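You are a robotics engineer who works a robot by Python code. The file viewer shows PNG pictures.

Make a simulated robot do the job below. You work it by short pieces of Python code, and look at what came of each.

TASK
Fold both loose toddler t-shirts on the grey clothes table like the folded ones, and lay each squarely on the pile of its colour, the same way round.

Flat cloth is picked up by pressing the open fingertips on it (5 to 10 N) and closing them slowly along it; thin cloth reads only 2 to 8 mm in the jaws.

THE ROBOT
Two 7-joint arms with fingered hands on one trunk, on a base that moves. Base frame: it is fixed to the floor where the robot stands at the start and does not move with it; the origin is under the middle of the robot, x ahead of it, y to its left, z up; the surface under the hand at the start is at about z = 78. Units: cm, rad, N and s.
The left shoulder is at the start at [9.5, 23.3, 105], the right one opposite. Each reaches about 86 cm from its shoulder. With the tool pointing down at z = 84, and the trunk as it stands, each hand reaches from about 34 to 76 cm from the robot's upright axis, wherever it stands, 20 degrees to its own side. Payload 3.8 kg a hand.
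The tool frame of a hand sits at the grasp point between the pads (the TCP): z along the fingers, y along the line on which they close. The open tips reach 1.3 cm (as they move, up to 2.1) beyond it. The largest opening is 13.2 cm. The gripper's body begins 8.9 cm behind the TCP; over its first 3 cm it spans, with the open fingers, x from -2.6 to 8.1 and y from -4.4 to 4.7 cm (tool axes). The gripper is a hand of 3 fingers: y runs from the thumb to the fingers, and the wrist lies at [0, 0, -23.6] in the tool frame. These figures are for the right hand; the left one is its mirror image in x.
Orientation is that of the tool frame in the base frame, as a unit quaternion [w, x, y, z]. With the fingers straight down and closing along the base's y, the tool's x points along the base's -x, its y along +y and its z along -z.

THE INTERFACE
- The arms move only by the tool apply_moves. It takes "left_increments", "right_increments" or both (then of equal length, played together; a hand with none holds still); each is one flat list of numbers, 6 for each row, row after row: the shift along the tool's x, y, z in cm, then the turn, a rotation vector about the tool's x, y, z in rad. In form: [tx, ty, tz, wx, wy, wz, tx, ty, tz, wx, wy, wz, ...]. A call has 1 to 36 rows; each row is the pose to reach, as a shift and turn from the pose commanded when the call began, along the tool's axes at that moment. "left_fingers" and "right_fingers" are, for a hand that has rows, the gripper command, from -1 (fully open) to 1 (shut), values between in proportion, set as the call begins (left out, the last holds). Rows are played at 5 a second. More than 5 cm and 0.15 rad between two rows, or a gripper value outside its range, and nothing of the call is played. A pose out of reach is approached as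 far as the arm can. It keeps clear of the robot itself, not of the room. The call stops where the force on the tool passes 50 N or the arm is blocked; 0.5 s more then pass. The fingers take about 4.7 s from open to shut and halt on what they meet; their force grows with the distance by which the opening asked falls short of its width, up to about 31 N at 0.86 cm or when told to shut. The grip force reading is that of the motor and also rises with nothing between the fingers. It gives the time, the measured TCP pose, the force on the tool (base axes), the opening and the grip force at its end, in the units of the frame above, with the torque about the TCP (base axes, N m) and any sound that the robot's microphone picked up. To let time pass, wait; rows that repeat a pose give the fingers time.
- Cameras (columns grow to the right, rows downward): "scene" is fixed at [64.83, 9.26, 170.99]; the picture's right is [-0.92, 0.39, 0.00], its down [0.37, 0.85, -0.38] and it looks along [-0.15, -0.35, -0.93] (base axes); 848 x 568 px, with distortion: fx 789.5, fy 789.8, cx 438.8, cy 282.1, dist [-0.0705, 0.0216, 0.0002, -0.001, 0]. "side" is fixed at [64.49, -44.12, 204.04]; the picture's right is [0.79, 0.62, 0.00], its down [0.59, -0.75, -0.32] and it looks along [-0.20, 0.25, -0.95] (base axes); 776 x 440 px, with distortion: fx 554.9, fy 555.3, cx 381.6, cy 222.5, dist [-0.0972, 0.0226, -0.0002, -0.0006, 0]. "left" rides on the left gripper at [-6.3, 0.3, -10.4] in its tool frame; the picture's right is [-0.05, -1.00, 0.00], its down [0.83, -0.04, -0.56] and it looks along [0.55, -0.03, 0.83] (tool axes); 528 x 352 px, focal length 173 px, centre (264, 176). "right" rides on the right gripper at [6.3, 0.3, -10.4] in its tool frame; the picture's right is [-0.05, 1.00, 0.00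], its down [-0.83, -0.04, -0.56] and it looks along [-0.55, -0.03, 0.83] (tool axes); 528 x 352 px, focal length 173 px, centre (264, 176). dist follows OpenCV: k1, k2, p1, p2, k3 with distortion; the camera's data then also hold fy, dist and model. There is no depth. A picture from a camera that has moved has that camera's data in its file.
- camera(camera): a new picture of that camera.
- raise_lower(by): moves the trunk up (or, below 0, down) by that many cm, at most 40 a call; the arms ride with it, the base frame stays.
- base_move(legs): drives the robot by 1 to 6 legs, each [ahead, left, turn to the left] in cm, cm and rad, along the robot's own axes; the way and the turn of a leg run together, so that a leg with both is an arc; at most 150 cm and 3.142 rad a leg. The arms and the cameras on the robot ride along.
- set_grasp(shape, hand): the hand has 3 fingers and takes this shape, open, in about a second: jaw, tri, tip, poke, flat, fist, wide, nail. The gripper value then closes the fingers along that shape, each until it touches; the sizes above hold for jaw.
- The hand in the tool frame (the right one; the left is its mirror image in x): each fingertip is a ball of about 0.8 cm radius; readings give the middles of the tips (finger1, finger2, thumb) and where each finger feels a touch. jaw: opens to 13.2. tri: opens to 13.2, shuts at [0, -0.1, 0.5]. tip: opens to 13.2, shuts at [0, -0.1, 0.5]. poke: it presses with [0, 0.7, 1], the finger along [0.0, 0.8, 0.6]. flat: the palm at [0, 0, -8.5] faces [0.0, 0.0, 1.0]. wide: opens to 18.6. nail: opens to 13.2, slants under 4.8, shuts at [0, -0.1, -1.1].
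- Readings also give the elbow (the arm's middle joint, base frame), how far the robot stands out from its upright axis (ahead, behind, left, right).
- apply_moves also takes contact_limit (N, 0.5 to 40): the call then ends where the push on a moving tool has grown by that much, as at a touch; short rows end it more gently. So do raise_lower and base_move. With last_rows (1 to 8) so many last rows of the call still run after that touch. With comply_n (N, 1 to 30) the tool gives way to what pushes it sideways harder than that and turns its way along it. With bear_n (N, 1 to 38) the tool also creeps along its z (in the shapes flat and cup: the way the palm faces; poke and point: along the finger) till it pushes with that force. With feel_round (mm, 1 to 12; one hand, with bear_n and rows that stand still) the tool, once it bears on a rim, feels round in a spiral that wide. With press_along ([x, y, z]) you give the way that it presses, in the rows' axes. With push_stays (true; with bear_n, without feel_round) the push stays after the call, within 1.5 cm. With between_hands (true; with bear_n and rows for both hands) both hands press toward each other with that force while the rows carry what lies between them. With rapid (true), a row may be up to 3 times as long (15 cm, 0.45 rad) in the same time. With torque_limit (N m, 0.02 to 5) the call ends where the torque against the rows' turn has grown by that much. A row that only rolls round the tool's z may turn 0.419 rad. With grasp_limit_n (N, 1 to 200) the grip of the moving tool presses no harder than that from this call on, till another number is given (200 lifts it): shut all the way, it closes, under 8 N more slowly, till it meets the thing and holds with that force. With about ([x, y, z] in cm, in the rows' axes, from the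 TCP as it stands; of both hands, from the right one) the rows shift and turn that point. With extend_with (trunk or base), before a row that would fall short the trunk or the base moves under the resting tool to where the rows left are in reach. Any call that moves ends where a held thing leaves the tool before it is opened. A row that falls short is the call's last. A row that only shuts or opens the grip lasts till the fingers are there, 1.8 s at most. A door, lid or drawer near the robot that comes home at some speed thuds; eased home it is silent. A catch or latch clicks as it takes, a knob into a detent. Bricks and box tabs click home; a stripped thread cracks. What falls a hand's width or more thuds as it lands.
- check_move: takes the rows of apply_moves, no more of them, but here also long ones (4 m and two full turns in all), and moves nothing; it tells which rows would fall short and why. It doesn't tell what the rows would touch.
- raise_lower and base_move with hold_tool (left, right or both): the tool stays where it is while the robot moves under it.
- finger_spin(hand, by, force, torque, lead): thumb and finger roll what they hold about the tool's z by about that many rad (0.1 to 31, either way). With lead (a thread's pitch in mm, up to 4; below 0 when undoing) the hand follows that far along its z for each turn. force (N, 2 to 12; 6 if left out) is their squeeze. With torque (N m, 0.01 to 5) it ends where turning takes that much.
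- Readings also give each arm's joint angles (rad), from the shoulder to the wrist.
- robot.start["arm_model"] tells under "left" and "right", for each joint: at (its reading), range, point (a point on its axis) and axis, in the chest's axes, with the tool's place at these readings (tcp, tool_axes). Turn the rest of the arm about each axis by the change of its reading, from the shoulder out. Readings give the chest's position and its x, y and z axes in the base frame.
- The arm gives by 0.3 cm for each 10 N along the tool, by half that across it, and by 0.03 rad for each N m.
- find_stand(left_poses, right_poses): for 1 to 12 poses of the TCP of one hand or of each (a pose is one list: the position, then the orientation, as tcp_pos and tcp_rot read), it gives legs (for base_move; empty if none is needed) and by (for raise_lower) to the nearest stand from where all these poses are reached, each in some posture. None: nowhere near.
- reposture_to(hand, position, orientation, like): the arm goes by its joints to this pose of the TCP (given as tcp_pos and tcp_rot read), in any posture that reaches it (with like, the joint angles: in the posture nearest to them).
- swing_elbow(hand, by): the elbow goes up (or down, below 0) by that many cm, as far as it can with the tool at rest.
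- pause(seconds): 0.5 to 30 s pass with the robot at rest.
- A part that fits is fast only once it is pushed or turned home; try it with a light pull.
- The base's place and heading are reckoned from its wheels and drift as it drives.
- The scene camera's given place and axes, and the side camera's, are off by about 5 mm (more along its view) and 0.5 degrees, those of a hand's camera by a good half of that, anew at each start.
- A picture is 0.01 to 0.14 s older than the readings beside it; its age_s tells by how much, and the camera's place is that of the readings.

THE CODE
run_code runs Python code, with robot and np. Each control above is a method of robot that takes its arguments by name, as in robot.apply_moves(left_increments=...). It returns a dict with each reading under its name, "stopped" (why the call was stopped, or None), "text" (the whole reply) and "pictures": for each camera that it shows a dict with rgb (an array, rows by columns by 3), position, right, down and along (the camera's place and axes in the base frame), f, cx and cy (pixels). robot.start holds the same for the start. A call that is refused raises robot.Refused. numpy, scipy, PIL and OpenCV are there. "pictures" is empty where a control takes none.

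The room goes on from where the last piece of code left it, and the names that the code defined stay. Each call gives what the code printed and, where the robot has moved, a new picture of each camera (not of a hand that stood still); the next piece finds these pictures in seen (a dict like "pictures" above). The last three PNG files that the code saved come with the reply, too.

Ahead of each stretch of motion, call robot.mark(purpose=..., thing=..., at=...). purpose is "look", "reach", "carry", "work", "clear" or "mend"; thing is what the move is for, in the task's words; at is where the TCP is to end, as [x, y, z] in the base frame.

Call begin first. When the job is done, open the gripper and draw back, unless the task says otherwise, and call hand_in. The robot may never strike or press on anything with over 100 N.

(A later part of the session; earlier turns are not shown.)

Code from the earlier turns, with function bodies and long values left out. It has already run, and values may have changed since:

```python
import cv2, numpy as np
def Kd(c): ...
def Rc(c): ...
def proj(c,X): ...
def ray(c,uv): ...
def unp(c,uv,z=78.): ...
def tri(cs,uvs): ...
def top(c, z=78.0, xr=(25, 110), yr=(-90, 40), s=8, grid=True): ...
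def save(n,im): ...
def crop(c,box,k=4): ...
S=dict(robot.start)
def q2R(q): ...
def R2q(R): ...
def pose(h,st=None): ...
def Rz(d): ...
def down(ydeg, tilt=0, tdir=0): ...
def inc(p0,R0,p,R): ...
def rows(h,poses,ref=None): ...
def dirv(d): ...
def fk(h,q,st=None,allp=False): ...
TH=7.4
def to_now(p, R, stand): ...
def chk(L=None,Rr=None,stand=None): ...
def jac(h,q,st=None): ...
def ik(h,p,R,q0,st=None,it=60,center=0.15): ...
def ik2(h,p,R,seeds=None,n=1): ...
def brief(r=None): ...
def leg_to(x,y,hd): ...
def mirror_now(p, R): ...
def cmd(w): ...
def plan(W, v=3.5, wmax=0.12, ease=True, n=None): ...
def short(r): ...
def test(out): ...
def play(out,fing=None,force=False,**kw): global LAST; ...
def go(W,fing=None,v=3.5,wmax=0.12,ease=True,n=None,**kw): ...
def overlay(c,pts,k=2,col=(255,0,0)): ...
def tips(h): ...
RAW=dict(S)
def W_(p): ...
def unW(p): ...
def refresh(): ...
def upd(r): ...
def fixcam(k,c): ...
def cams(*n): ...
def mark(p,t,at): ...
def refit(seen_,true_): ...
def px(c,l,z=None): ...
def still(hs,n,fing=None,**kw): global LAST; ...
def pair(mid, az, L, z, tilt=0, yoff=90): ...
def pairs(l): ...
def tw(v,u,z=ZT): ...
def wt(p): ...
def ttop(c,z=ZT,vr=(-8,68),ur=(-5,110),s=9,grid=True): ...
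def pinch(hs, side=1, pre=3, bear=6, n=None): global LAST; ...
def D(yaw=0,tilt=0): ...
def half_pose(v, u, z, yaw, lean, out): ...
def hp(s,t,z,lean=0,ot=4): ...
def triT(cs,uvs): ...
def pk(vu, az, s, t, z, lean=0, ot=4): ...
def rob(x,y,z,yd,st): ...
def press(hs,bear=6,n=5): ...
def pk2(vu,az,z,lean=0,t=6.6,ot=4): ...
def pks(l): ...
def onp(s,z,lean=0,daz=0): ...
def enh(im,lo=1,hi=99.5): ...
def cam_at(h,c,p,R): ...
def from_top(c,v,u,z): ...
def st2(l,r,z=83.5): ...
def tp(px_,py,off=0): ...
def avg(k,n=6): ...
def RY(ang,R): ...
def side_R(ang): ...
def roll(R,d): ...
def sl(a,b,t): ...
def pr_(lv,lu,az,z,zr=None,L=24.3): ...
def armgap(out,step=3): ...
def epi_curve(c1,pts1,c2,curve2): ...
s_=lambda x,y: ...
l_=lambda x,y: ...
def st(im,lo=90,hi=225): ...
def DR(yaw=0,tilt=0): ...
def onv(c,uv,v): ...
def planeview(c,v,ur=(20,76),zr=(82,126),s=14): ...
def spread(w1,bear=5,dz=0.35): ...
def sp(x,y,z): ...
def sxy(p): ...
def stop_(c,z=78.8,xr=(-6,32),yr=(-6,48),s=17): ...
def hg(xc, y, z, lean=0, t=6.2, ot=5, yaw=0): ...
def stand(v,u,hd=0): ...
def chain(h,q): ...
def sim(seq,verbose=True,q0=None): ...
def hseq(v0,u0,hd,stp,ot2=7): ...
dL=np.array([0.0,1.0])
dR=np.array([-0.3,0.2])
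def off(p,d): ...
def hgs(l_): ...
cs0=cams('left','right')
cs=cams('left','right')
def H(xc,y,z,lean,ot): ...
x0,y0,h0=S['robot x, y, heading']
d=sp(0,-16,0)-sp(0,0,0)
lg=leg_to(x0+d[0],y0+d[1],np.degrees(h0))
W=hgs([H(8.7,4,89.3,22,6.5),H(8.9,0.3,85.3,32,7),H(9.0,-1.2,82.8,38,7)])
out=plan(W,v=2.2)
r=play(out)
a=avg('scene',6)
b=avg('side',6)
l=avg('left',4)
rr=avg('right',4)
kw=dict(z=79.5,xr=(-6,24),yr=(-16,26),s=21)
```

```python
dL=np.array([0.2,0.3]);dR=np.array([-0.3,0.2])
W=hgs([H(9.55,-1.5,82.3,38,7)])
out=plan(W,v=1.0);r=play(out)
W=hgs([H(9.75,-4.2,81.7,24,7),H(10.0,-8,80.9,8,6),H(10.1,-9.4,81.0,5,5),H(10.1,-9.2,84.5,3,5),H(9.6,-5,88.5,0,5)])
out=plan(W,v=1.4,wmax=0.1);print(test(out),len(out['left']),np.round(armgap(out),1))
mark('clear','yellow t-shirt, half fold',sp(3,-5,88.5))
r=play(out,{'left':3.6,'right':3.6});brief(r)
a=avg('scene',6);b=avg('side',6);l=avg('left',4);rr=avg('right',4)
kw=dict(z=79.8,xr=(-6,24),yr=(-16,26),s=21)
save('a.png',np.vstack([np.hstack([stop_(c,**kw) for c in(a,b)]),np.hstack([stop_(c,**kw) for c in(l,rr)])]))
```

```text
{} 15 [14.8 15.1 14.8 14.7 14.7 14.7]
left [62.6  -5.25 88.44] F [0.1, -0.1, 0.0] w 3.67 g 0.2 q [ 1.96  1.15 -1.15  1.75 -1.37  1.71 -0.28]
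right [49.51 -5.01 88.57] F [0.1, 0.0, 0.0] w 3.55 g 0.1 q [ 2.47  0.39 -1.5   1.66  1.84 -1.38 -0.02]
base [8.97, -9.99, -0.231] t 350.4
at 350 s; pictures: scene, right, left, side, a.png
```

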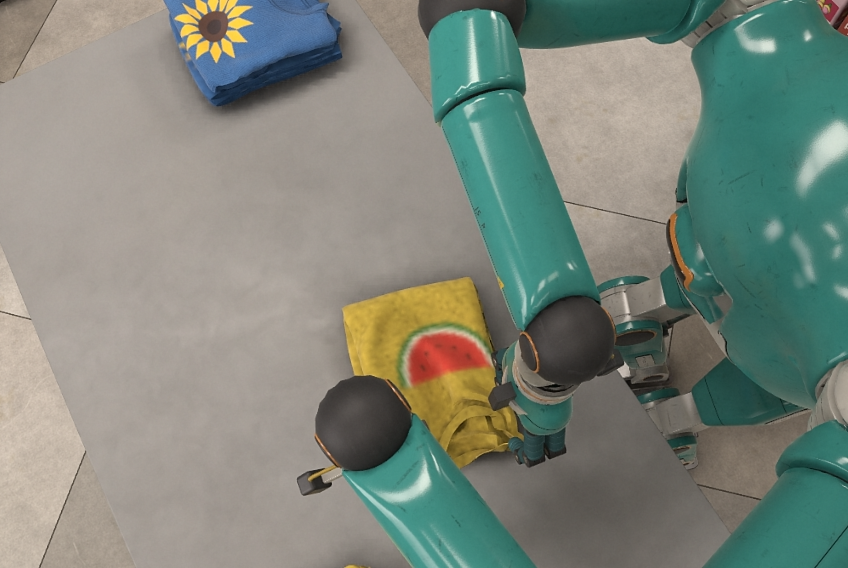

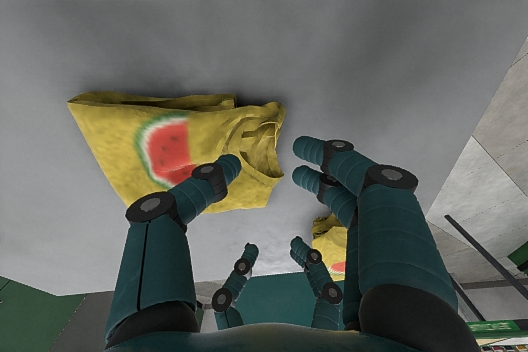

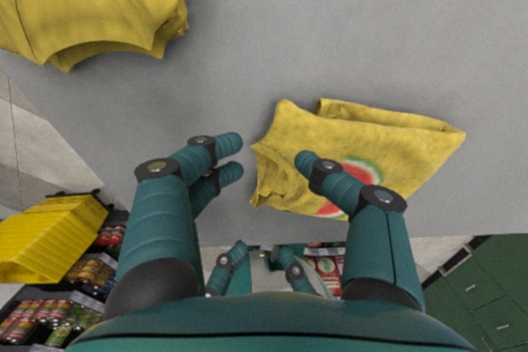

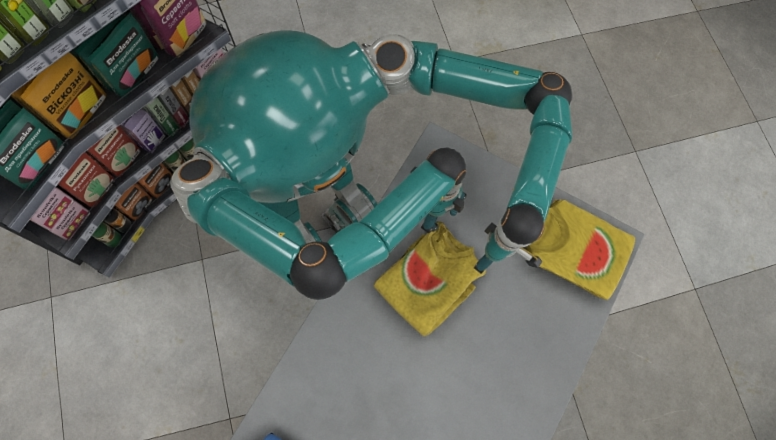

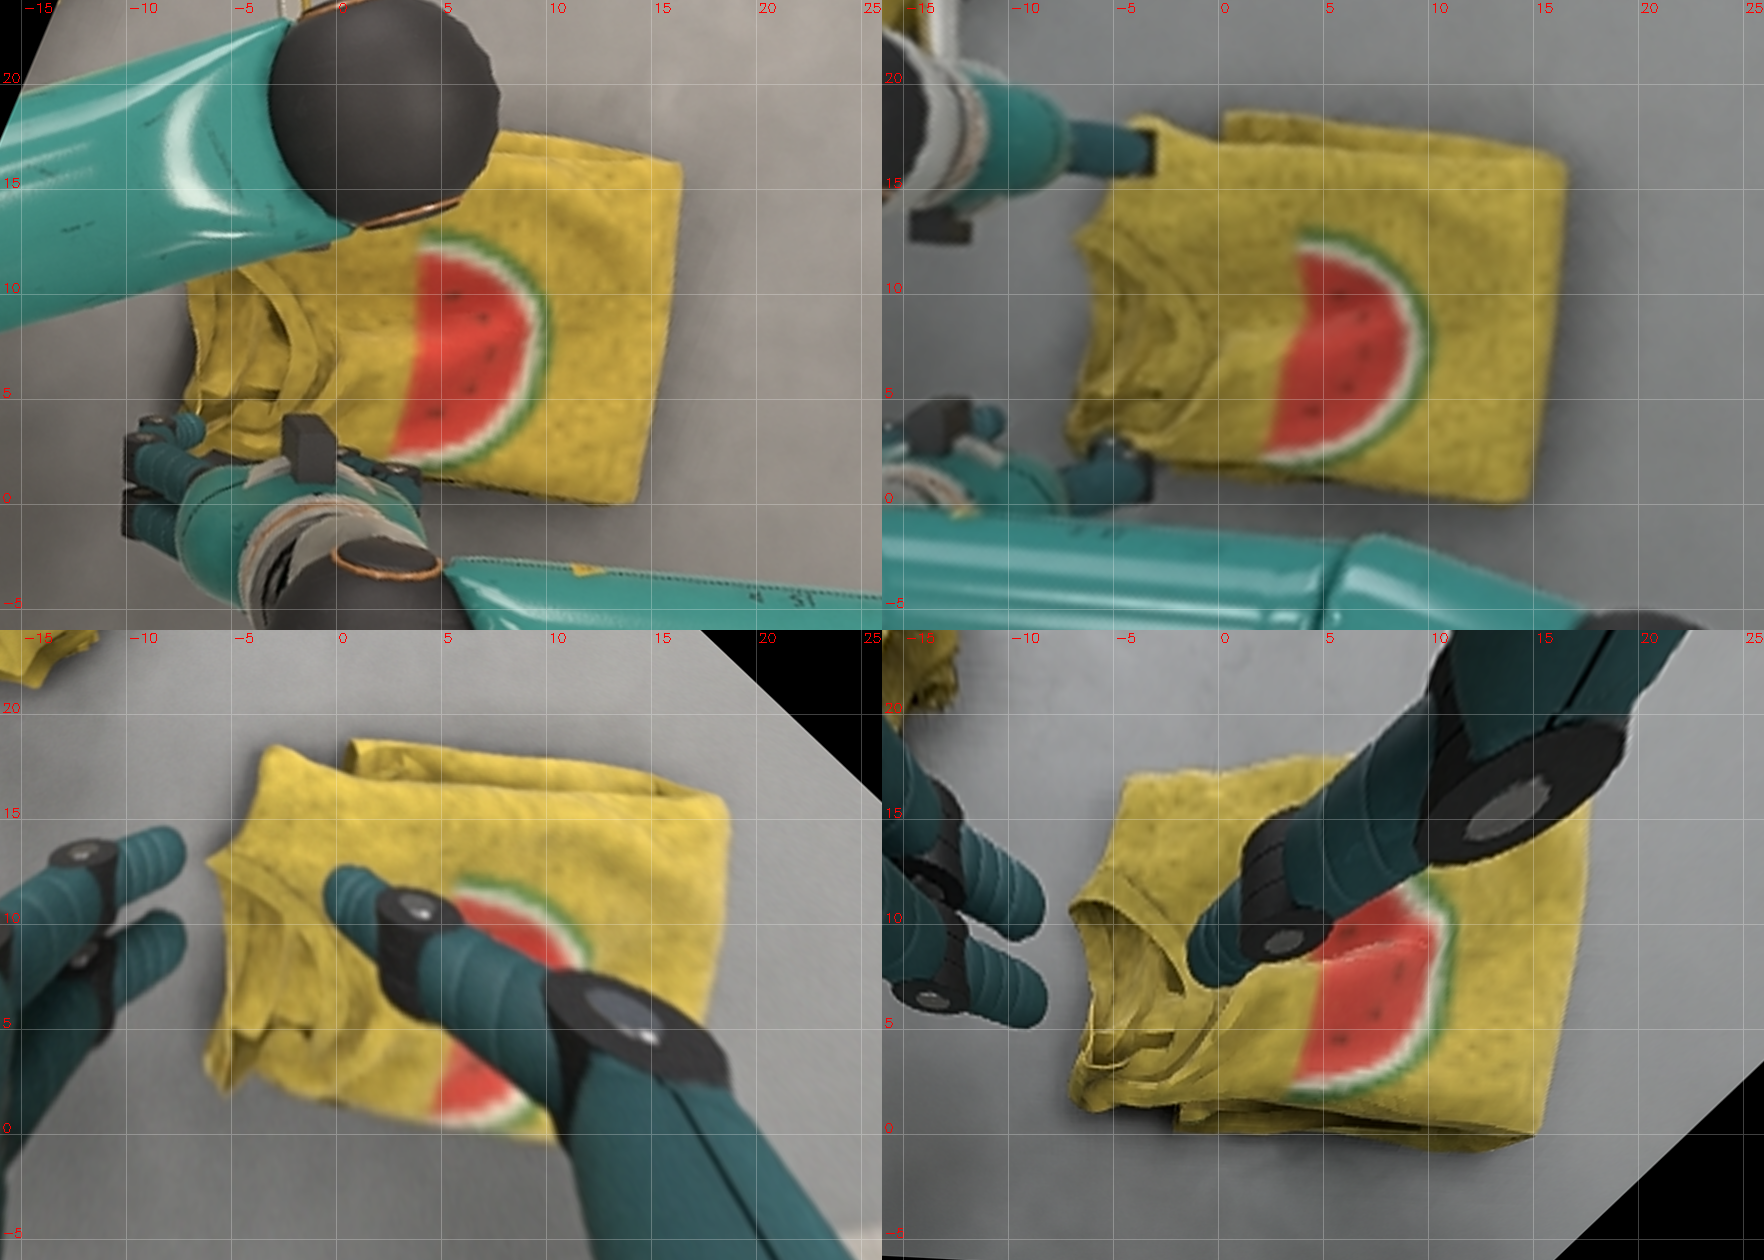

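```python
print('start stand',np.round(wt(np.array([0,0,0.])),1),'now',np.round(wt(np.array([*S['robot x, y, heading'][:2],0])),1),np.degrees(S['robot x, y, heading'][2])-TH,RAW['stands out'])
for z in(0,25): print('basket',z,[np.round(wt(p)[:2],0).tolist() for p in px(l,[(0,220),(100,190),(108,213),(62,287),(0,275)],z)])
def floorview(c,z=0,vr=(-110,110),ur=(-130,60),s=4.5): return ttop(c,z,vr,ur,s)
save('a.png',np.hstack([floorview(l),floorview(b)]))
def pl2(v,z,lean=0,uc=13.0,az=180,t=6.2,ot=5):
    return pk2((v,uc),az,z,lean,t,ot)
Lq,Rq=pl2(54.5,85,25);print(wt(Lq[0]),wt(Rq[0]),wt(Lq[0]-23.6*Lq[1].apply([0,0,1])),wt(Rq[0]-23.6*Rq[1].apply([0,0,1])))
fm=wt(sp(8.15,15.45,0))[:2];azk=76.0;print(fm)
ek=np.array([np.cos(np.radians(azk)),-np.sin(np.radians(azk))])
x0,y0,h0=S['robot x, y, heading'];sN=(x0,y0,np.degrees(h0))
def robpair(x,y,z,yd,st,t=6.2,ot=5,lean=0):
    p=np.array([st[0],st[1],0])+x*dirv(st[2])+y*dirv(st[2]+90);return pk2(wt(p)[:2],st[2]+yd-TH,z,lean,t,ot)
for hd in(-25,-32,-40):
  for v0 in(8,14,20,26):
    s2=stand(v0,-26.5,hd)
    seq=[(pk2(fm+1.9*ek,azk,80,0,6.2,5),sN),(pk2(fm+12*ek,azk,100,0,6.2,5),sN),(robpair(46,-5,105,150,sN),sN),(pl2(31,105),s2),(pl2(38,96,8),s2),(pl2(54.5,85,28),s2),(pl2(60,84.6,5),s2),(pl2(58,92,0),s2)]
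    rs=sim(seq,verbose=False);print(hd,v0,'gap',np.round([x[0] for x in rs],1),'err',np.round([x[1] for x in rs],1))
```

```text
start stand [-33.6  14.7   0. ] now [-26.   25.8   0. ] -20.635325067522018 [61.0, 28.0, 48.0, 30.0]
basket 0 [[-74.0, -222.0], [-46.0, -106.0], [-73.0, -117.0], [-227.0, -292.0], [-182.0, -342.0]]
basket 25 [[-46.0, -158.0], [-26.0, -72.0], [-45.0, -80.0], [-160.0, -211.0], [-127.0, -248.0]]
[54.5  6.8 85. ] [54.5 19.2 85. ] [ 64.47   4.94 106.31] [ 64.47  21.06 106.31]
[17.12 46.83]
-25 8 gap [14.  14.  12.7 12.6 14.  13.4 13.5 13.9] err [0.  0.  0.  0.  0.  0.7 0.2 0. ]
-25 14 gap [14.  14.  12.7 12.6 14.  13.7 13.8 14. ] err [0.  0.  0.  0.  0.  0.2 0.  0. ]
-25 20 gap [14.  14.  12.7 12.6 14.  13.8 13.8 14. ] err [0. 0. 0. 0. 0. 0. 0. 0.]
-25 26 gap [14.  14.  12.7 12.6 12.4 13.8 13.8 14. ] err [0.  0.  0.  0.1 0.  0.  0.  0. ]
-32 8 gap [14.  14.  12.7 12.3 14.  13.  13.1 13.6] err [0.  0.  0.  0.  0.  1.8 0.8 0.2]
-32 14 gap [14.  14.  12.7 12.3 14.  13.6 13.7 14. ] err [0.  0.  0.  0.  0.  0.8 0.  0. ]
-32 20 gap [14.  14.  12.7 12.3 14.  13.8 13.8 14. ] err [0. 0. 0. 0. 0. 0. 0. 0.]
-32 26 gap [14.  14.  12.7 12.3 14.  13.8 13.8 14. ] err [0. 0. 0. 0. 0. 0. 0. 0.]
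-40 8 gap [14.  14.  12.7 11.8 14.  12.9 13.  13.2] err [0.  0.  0.  0.  0.  4.7 2.5 1. ]
-40 14 gap [14.  14.  12.7 11.8 14.  13.3 13.3 13.8] err [0.  0.  0.  0.  0.  0.7 0.3 0.1]
-40 20 gap [14.  14.  12.7 11.8 14.  13.6 13.7 14. ] err [0.  0.  0.  0.  0.  0.5 0.  0. ]
-40 26 gap [14.  14.  12.7 11.8 14.  13.8 13.8 14. ] err [0. 0. 0. 0. 0. 0. 0. 0.]
at 350 s; pictures: a.png
```

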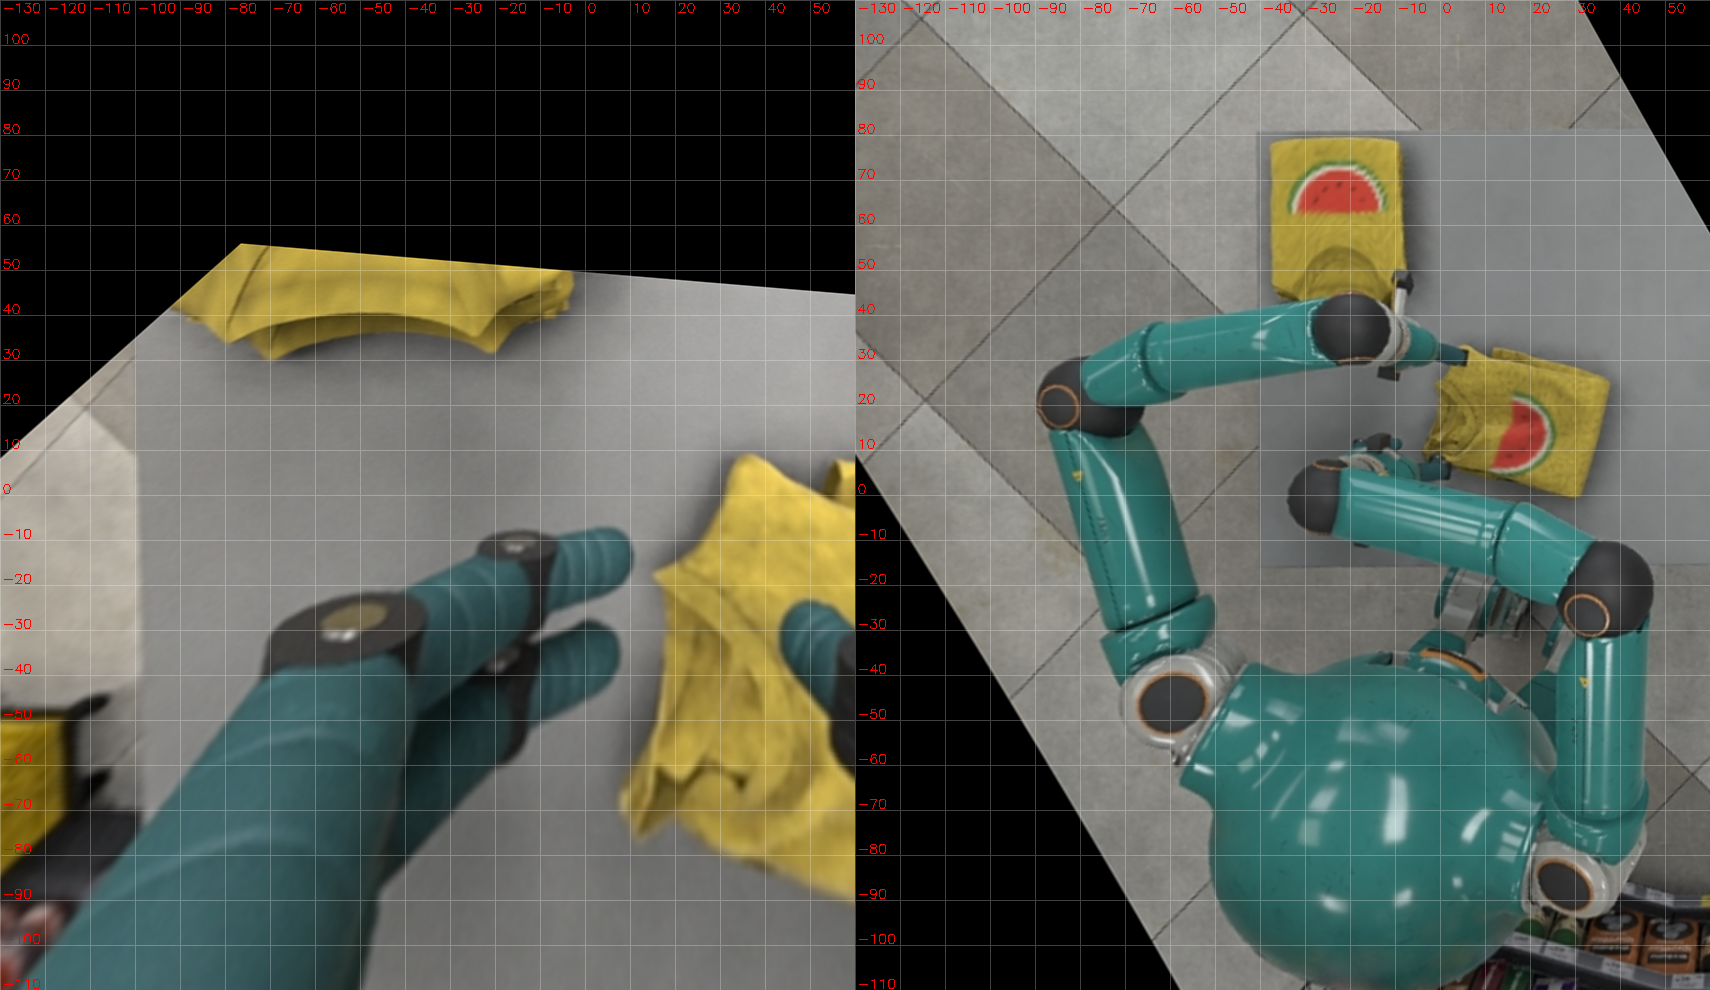

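```python
dL=np.array([0.1,0.5]);dR=np.array([-0.2,0.1])
def pko(l_):
    ps=[pk2(*x) for x in l_]
    return {'left':[(off(p[0][0],dL),p[0][1]) for p in ps],'right':[(off(p[1][0],dR),p[1][1]) for p in ps]}
W=pko([(fm+8*ek,azk+2,88,0,6.25,5),(fm+1.9*ek,azk,85,0,6.2,5)])
out=plan(W,v=3);print(test(out),len(out['left']),np.round(armgap(out),1))
mark('reach','folded end of the yellow t-shirt',tw(*(fm+1.9*ek),80.3))
r=play(out,{'left':4.4,'right':4.4});brief(r)
a=avg('scene',6);b=avg('side',6);l=avg('left',6);rr=avg('right',6)
kw=dict(z=80.0,xr=(-6,24),yr=(-16,26),s=21)
save('a.png',np.vstack([np.hstack([stop_(c,**kw) for c in(a,b)]),np.hstack([stop_(c,**kw) for c in(l,rr)])]))
print([sxy(p) for p in tips('left')],[sxy(p) for p in tips('right')])
```

```text
{} 9 [14.6 14.5 14.3 14.3]
left [ 60.91 -24.67  84.99] F [0.5, -0.1, 0.3] w 4.36 g 0.0 q [ 2.07  0.57 -1.23  1.3  -1.48  1.69 -0.27]
right [ 48.24 -22.86  84.97] F [-0.2, 0.1, -0.1] w 4.32 g 0.0 q [ 2.34  0.91 -1.59  2.11  1.72 -1.31 -0.  ]
base [8.97, -9.99, -0.231] t 352.6
[array([16.1, 11.9, 84.3]), array([13.6, 11.6, 84.7]), array([14.3, 17.8, 84.5])] [array([ 1.1, 10. , 84.5]), array([ 3.5, 10.2, 84.6]), array([ 1.6, 16.1, 84.5])]
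at 353 s; pictures: scene, right, left, side, a.png
```

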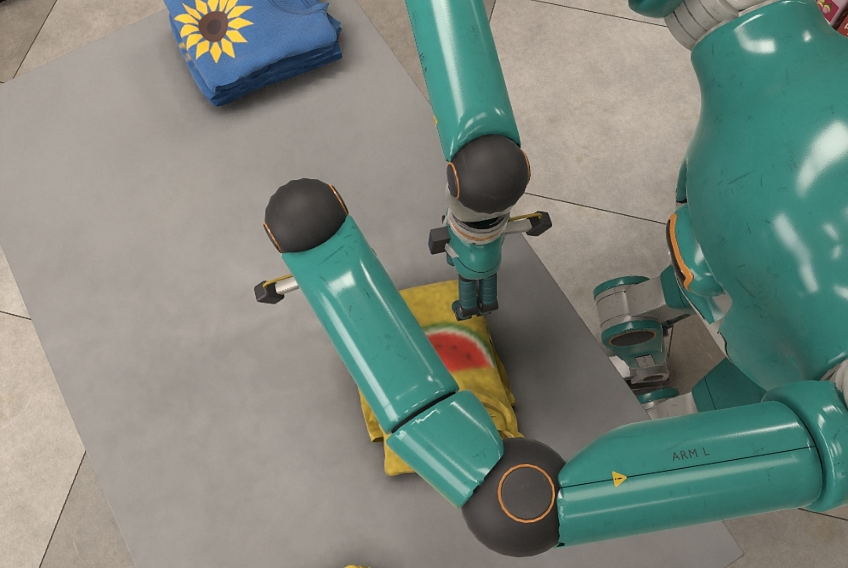

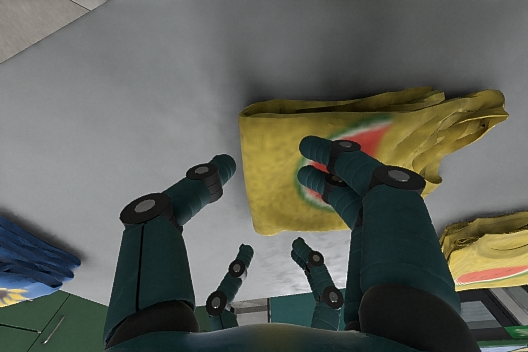

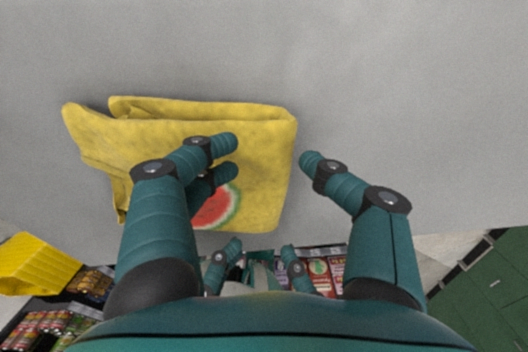

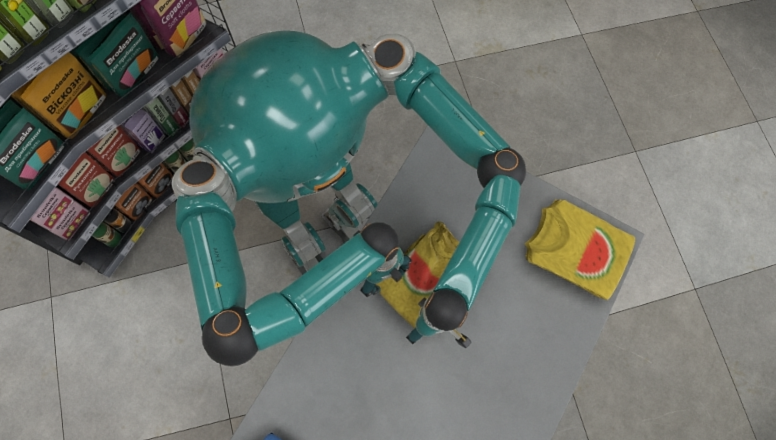

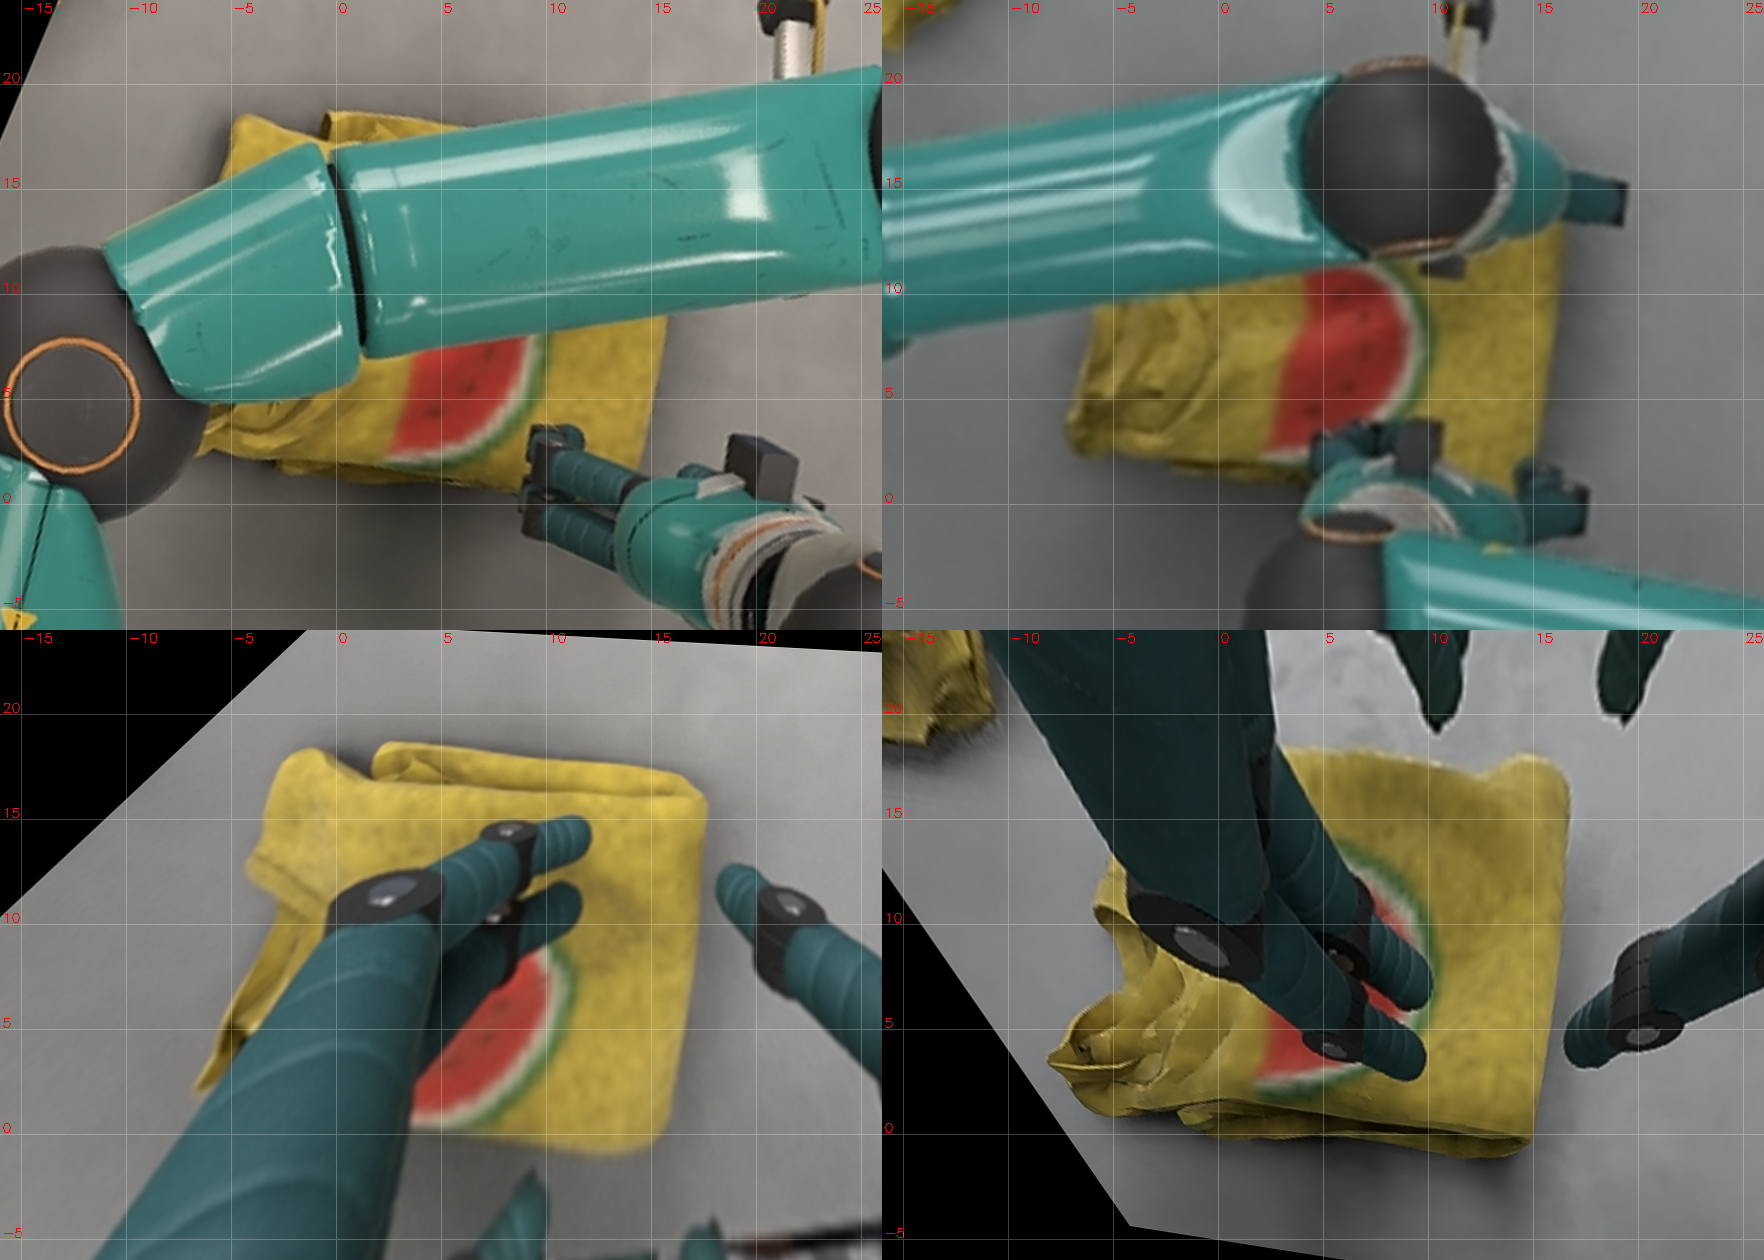

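```python
dL=np.array([-0.2,1.1]);dR=np.array([-0.2,0.15])
W=pko([(fm+1.9*ek,azk,81.4,6,6.2,5)])
out=plan(W,v=1.8);print(test(out),np.round(armgap(out),1))
r=play(out)
r=press(['left','right'],6);brief(r)
cs0=cams('left','right')
r=pinch(['left','right'],1,pre=0);brief(r)
cs=cams('left','right')
save('a.png',np.vstack([np.hstack([enh(crop(c[k],(140,70,400,260),3.5)) for k in('left','right')]) for c in(cs0,cs)]))
print(sxy(pose('left')[0]),sxy(pose('right')[0]),S['left_fingertips'],S['right_fingertips'])
```

```text
{} [14.3 14.1 14.1]
left [ 60.48 -25.12  79.95] F [0.8, -0.4, 5.8] w 4.37 g 0.1 q [ 2.04  0.47 -1.31  1.21 -1.53  1.68 -0.28]
right [ 48.47 -22.75  79.8 ] F [-0.4, 0.3, 3.3] w 4.41 g 0.0 q [ 2.21  0.93 -1.62  2.15  1.56 -1.17  0.01]
base [8.97, -9.99, -0.231] t 358.8
left [ 60.71 -22.84  80.19] F [-0.4, 0.7, 6.2] w 0.27 g 31.6 q [ 2.02  0.55 -1.3   1.3  -1.53  1.68 -0.27]
right [ 48.78 -20.43  80.11] F [0.5, -0.1, 6.2] w 0.22 g 30.7 q [ 2.22  0.86 -1.6   2.11  1.57 -1.19  0.04]
base [8.97, -9.99, -0.231] t 361.5
[14.4 12.9 80.2] [ 2.4 10.6 80.1] [[-1.13, 0.68, 0.48], [1.21, 0.71, 0.46], [-0.04, -1.36, 0.41]] [[1.12, 0.85, 0.49], [-1.2, 0.82, 0.53], [-0.03, -1.23, 0.49]]
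at 363 s; pictures: scene, right, left, side, a.png
```

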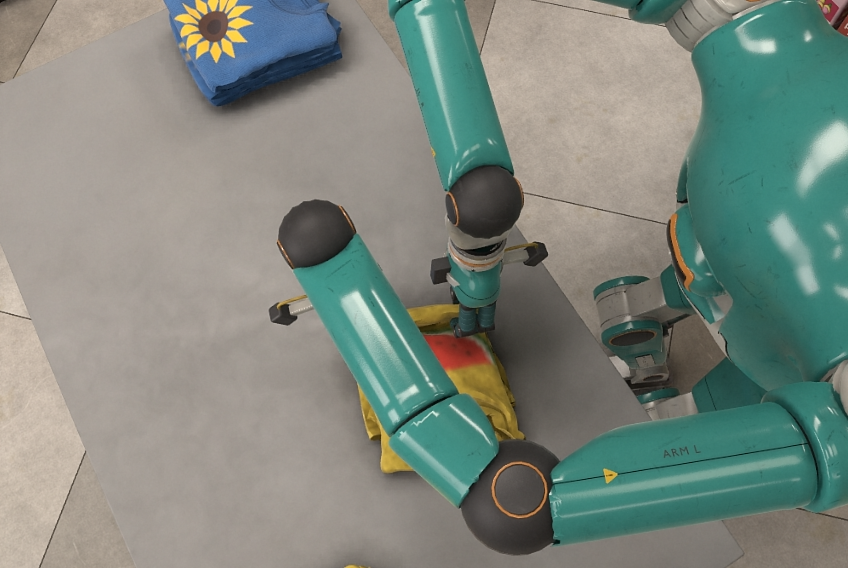

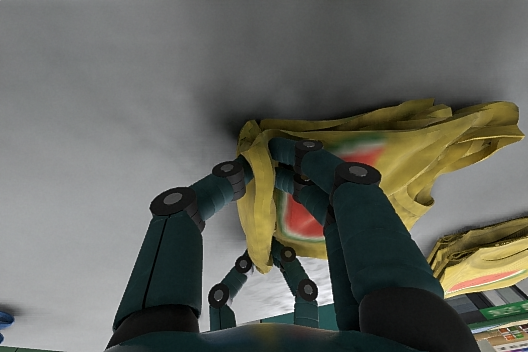

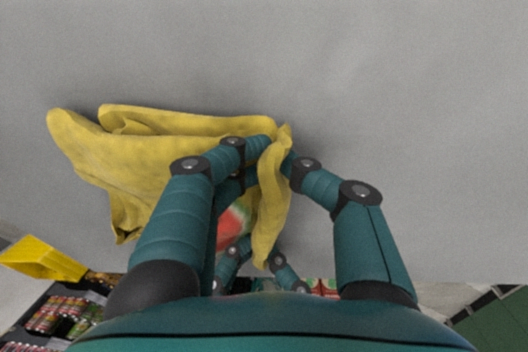

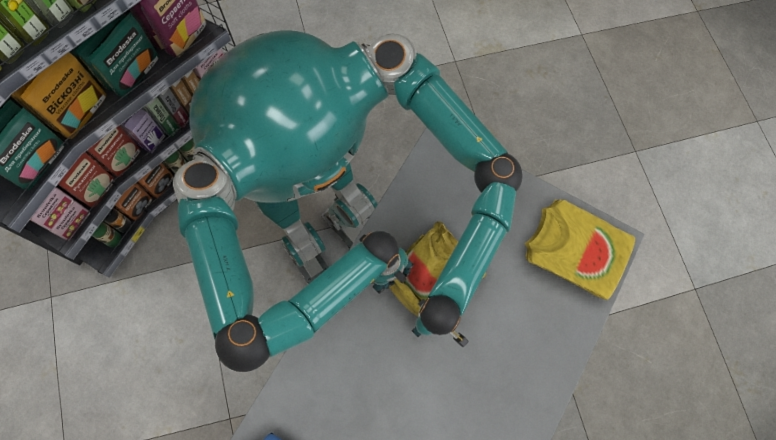

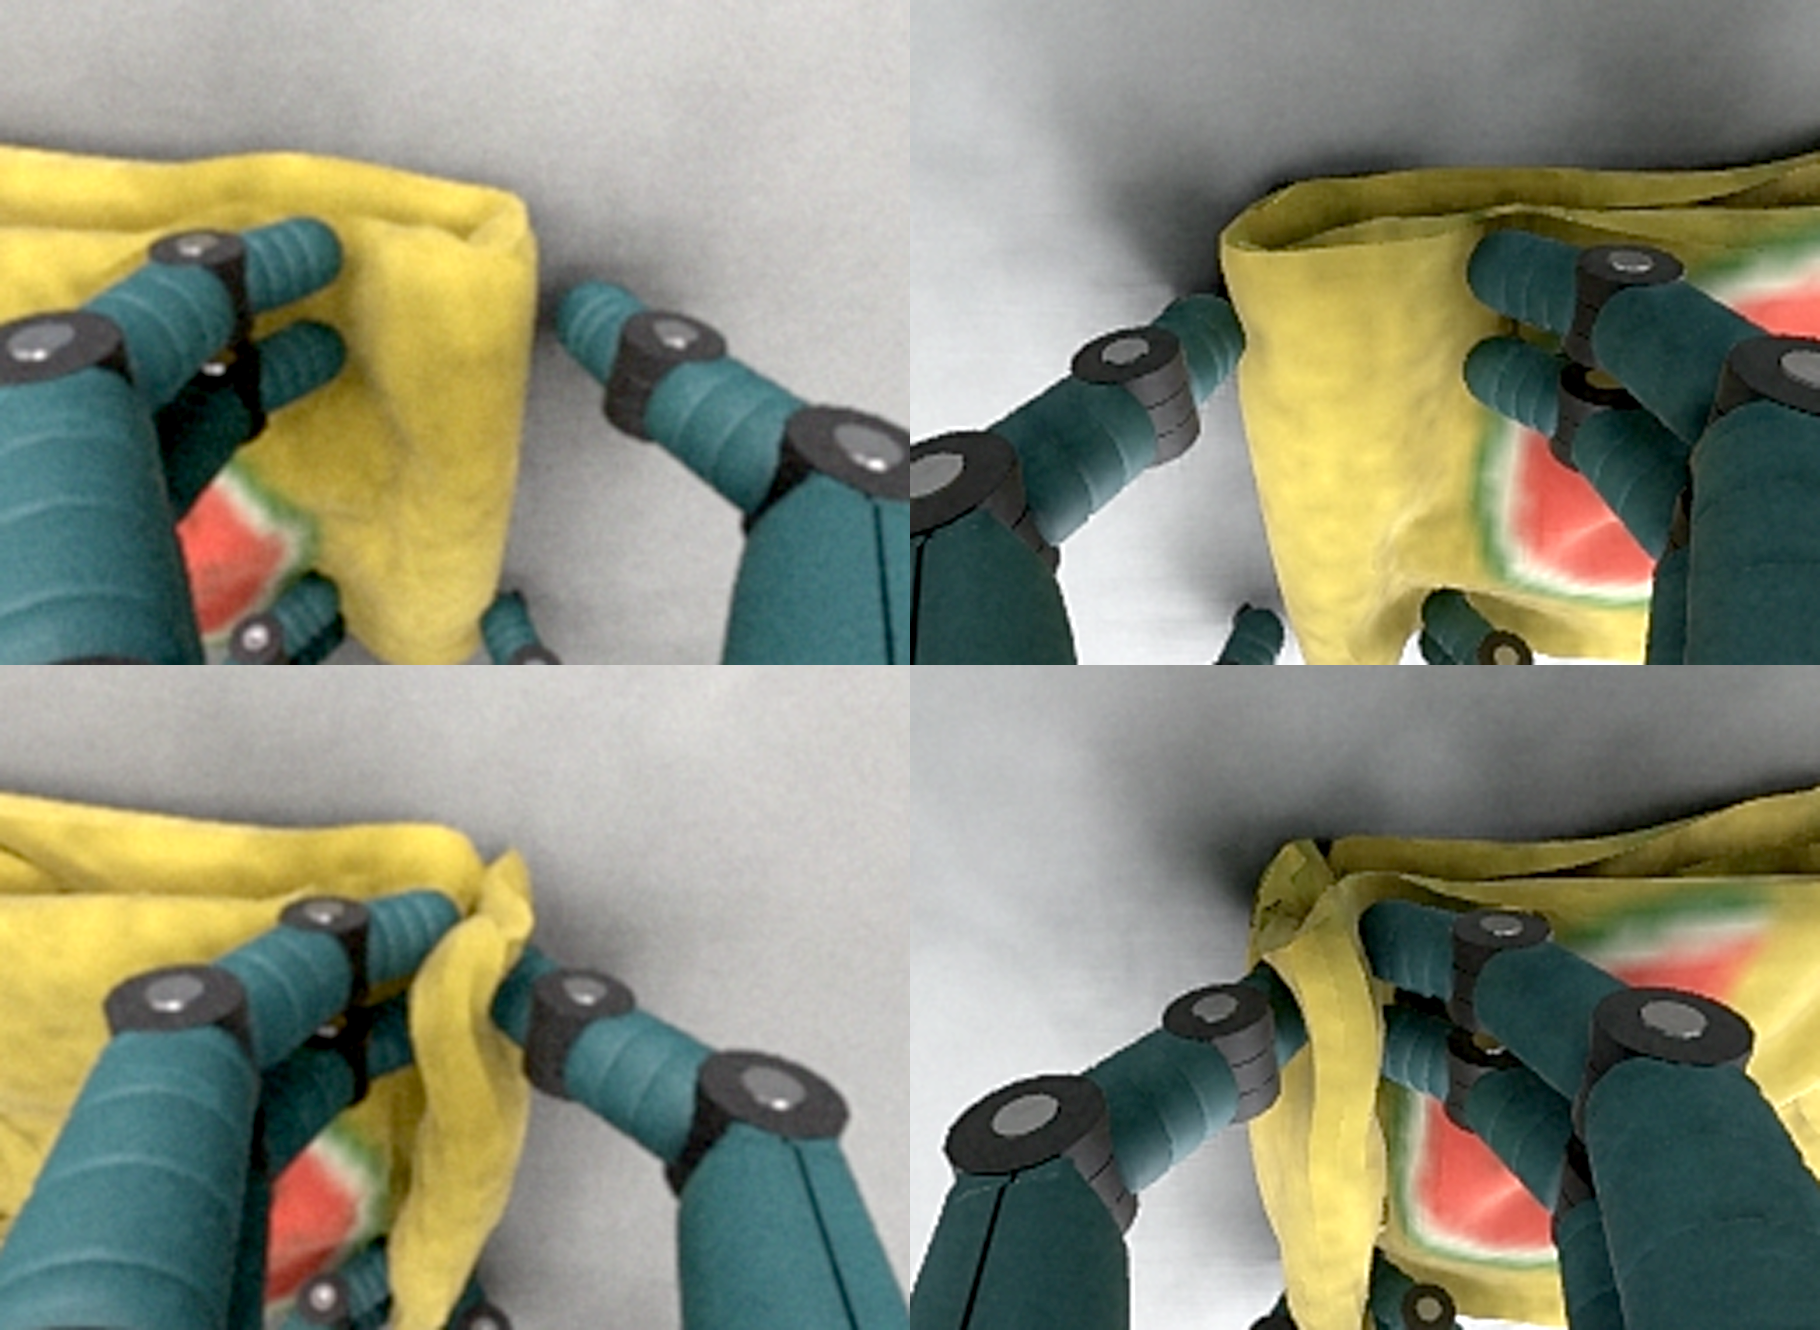

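```python
x0,y0,h0=S['robot x, y, heading'];sN=(x0,y0,np.degrees(h0))
def addoff(l_): return {'left':[(off(p[0][0],dL*f),p[0][1]) for p,f in l_],'right':[(off(p[1][0],dR*f),p[1][1]) for p,f in l_]}
s2=stand(18,-26.5,-27)
def carry(vc,zc=105.5):
    Lc,Rc_=pl2(vc,zc,0,t=6.15,ot=6.5);fin=(to_now(*Lc,s2),to_now(*Rc_,s2))
    mid=(fin[0][0]+fin[1][0])/2;mv=wt(mid)[:2];azf=180+27+(sN[2]-TH)
    p1=fm+14*ek
    l_=[(pk2(fm+5.5*ek,azk,85,4,6.15,5),1),(pk2(fm+10.5*ek,azk,94,0,6.15,5.5),1),(pk2(p1,azk+8,102,0,6.15,6),1)]
    for f in(0.25,0.5,0.75):
        l_.append((pk2(p1*(1-f)+mv*f+np.array([2.5*np.sin(np.pi*f),0]),azk+8+(azf-azk-8)*f,min(zc,103.5+6*f),0,6.15,6.5),1-f/2))
    l_.append((fin,0.5))
    return addoff(l_),mv
for vc in(33,37,41):
    W,mv=carry(vc);out=plan(W,v=3,wmax=0.11);print(vc,np.round(mv,1),test(out),len(out['left']),np.round(armgap(out),1))
    W2={h:list(W[h]) for h in W}
    for a_ in[(32,101,0),(38,95,8),(46,89,16),(54.5,85,25),(60,84.6,5),(58,92,0)]:
        Lc,Rc_=pl2(*a_,t=6.15,ot=6);W2['left'].append(to_now(*Lc,s2));W2['right'].append(to_now(*Rc_,s2))
    print('   full',test(plan(W2,v=3,wmax=0.11)))
```

```text
33 [-6.7 63.3] {} 27 [13.8 14.2 14.1 14.1 14.  13.8 13.7 13.8 13.9 13.9]
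   full {}
37 [-2.8 62.9] {} 27 [13.8 14.2 14.1 14.1 13.9 13.8 13.8 13.8 13.8 13.9]
   full {}
41 [ 1.2 62.5] {} 27 [13.8 14.2 14.1 14.1 13.9 13.8 13.8 13.8 13.8 13.9]
   full {}
at 365 s; pictures: scene, side
```

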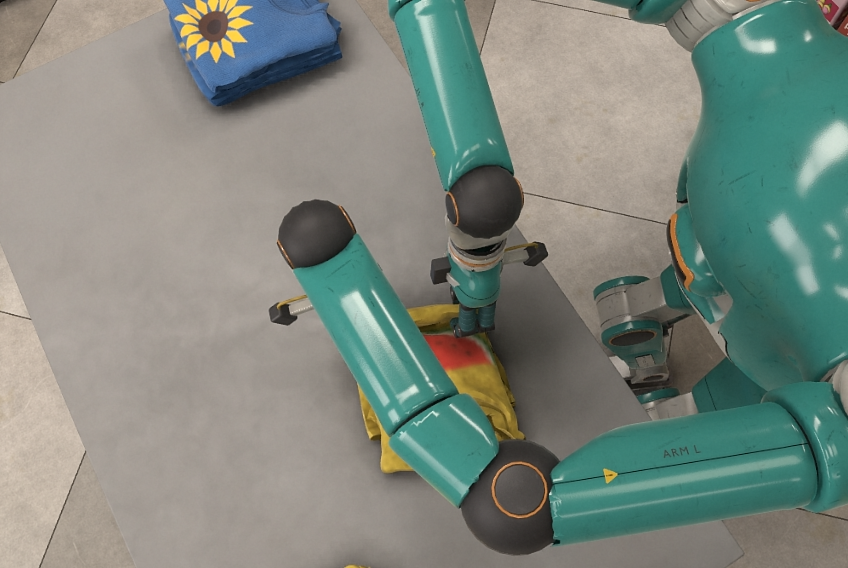

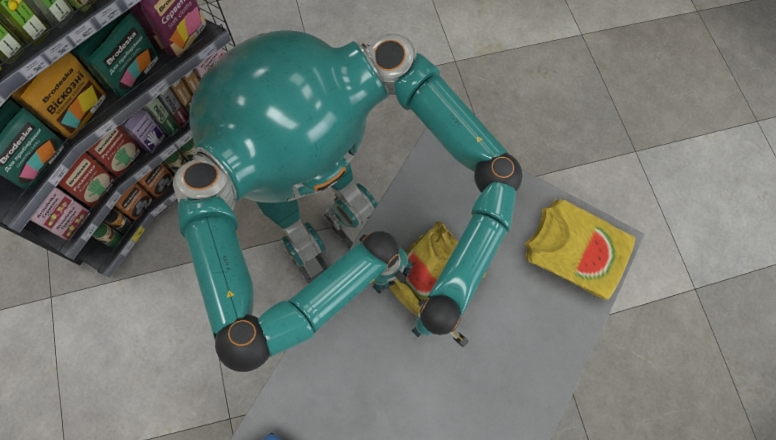

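```python
W,mv=carry(35);out=plan(W,v=3,wmax=0.11)
print(np.round([np.linalg.norm(x[0]-y[0]) for x,y in zip(out['left'],out['right'])],1))
mark('carry','yellow t-shirt to the yellow pile',tw(54.5,19.2,85))
r=play(out);brief(r)
a=avg('scene',4);b=avg('side',4);l=avg('left',4);rr=avg('right',4)
save('a.png',np.vstack([enh(cv2.resize(c['rgb'],None,fx=2.5,fy=2.5,interpolation=cv2.INTER_CUBIC)) for c in(l,rr)]))
```

```text
[12.2 12.3 12.5 12.5 12.5 12.4 12.4 12.3 12.3 12.2 12.  11.9 11.9 11.9 11.8 11.8 11.7 11.7 11.7 11.7 11.7 11.7 11.7 11.8 11.8 11.8 11.8]
left [ 33.32 -38.89 105.21] F [0.7, -0.8, 0.0] w 0.2 g 30.9 q [ 2.77  0.23 -1.26  1.32 -1.03  1.57  2.22]
right [ 36.35 -50.37 105.31] F [0.1, 0.6, -0.1] w 0.22 g 30.7 q [ 2.09  1.84 -0.89  2.01  2.25 -1.97 -2.72]
base [8.97, -9.99, -0.231] t 371.3
at 372 s; pictures: scene, right, left, side, a.png
```

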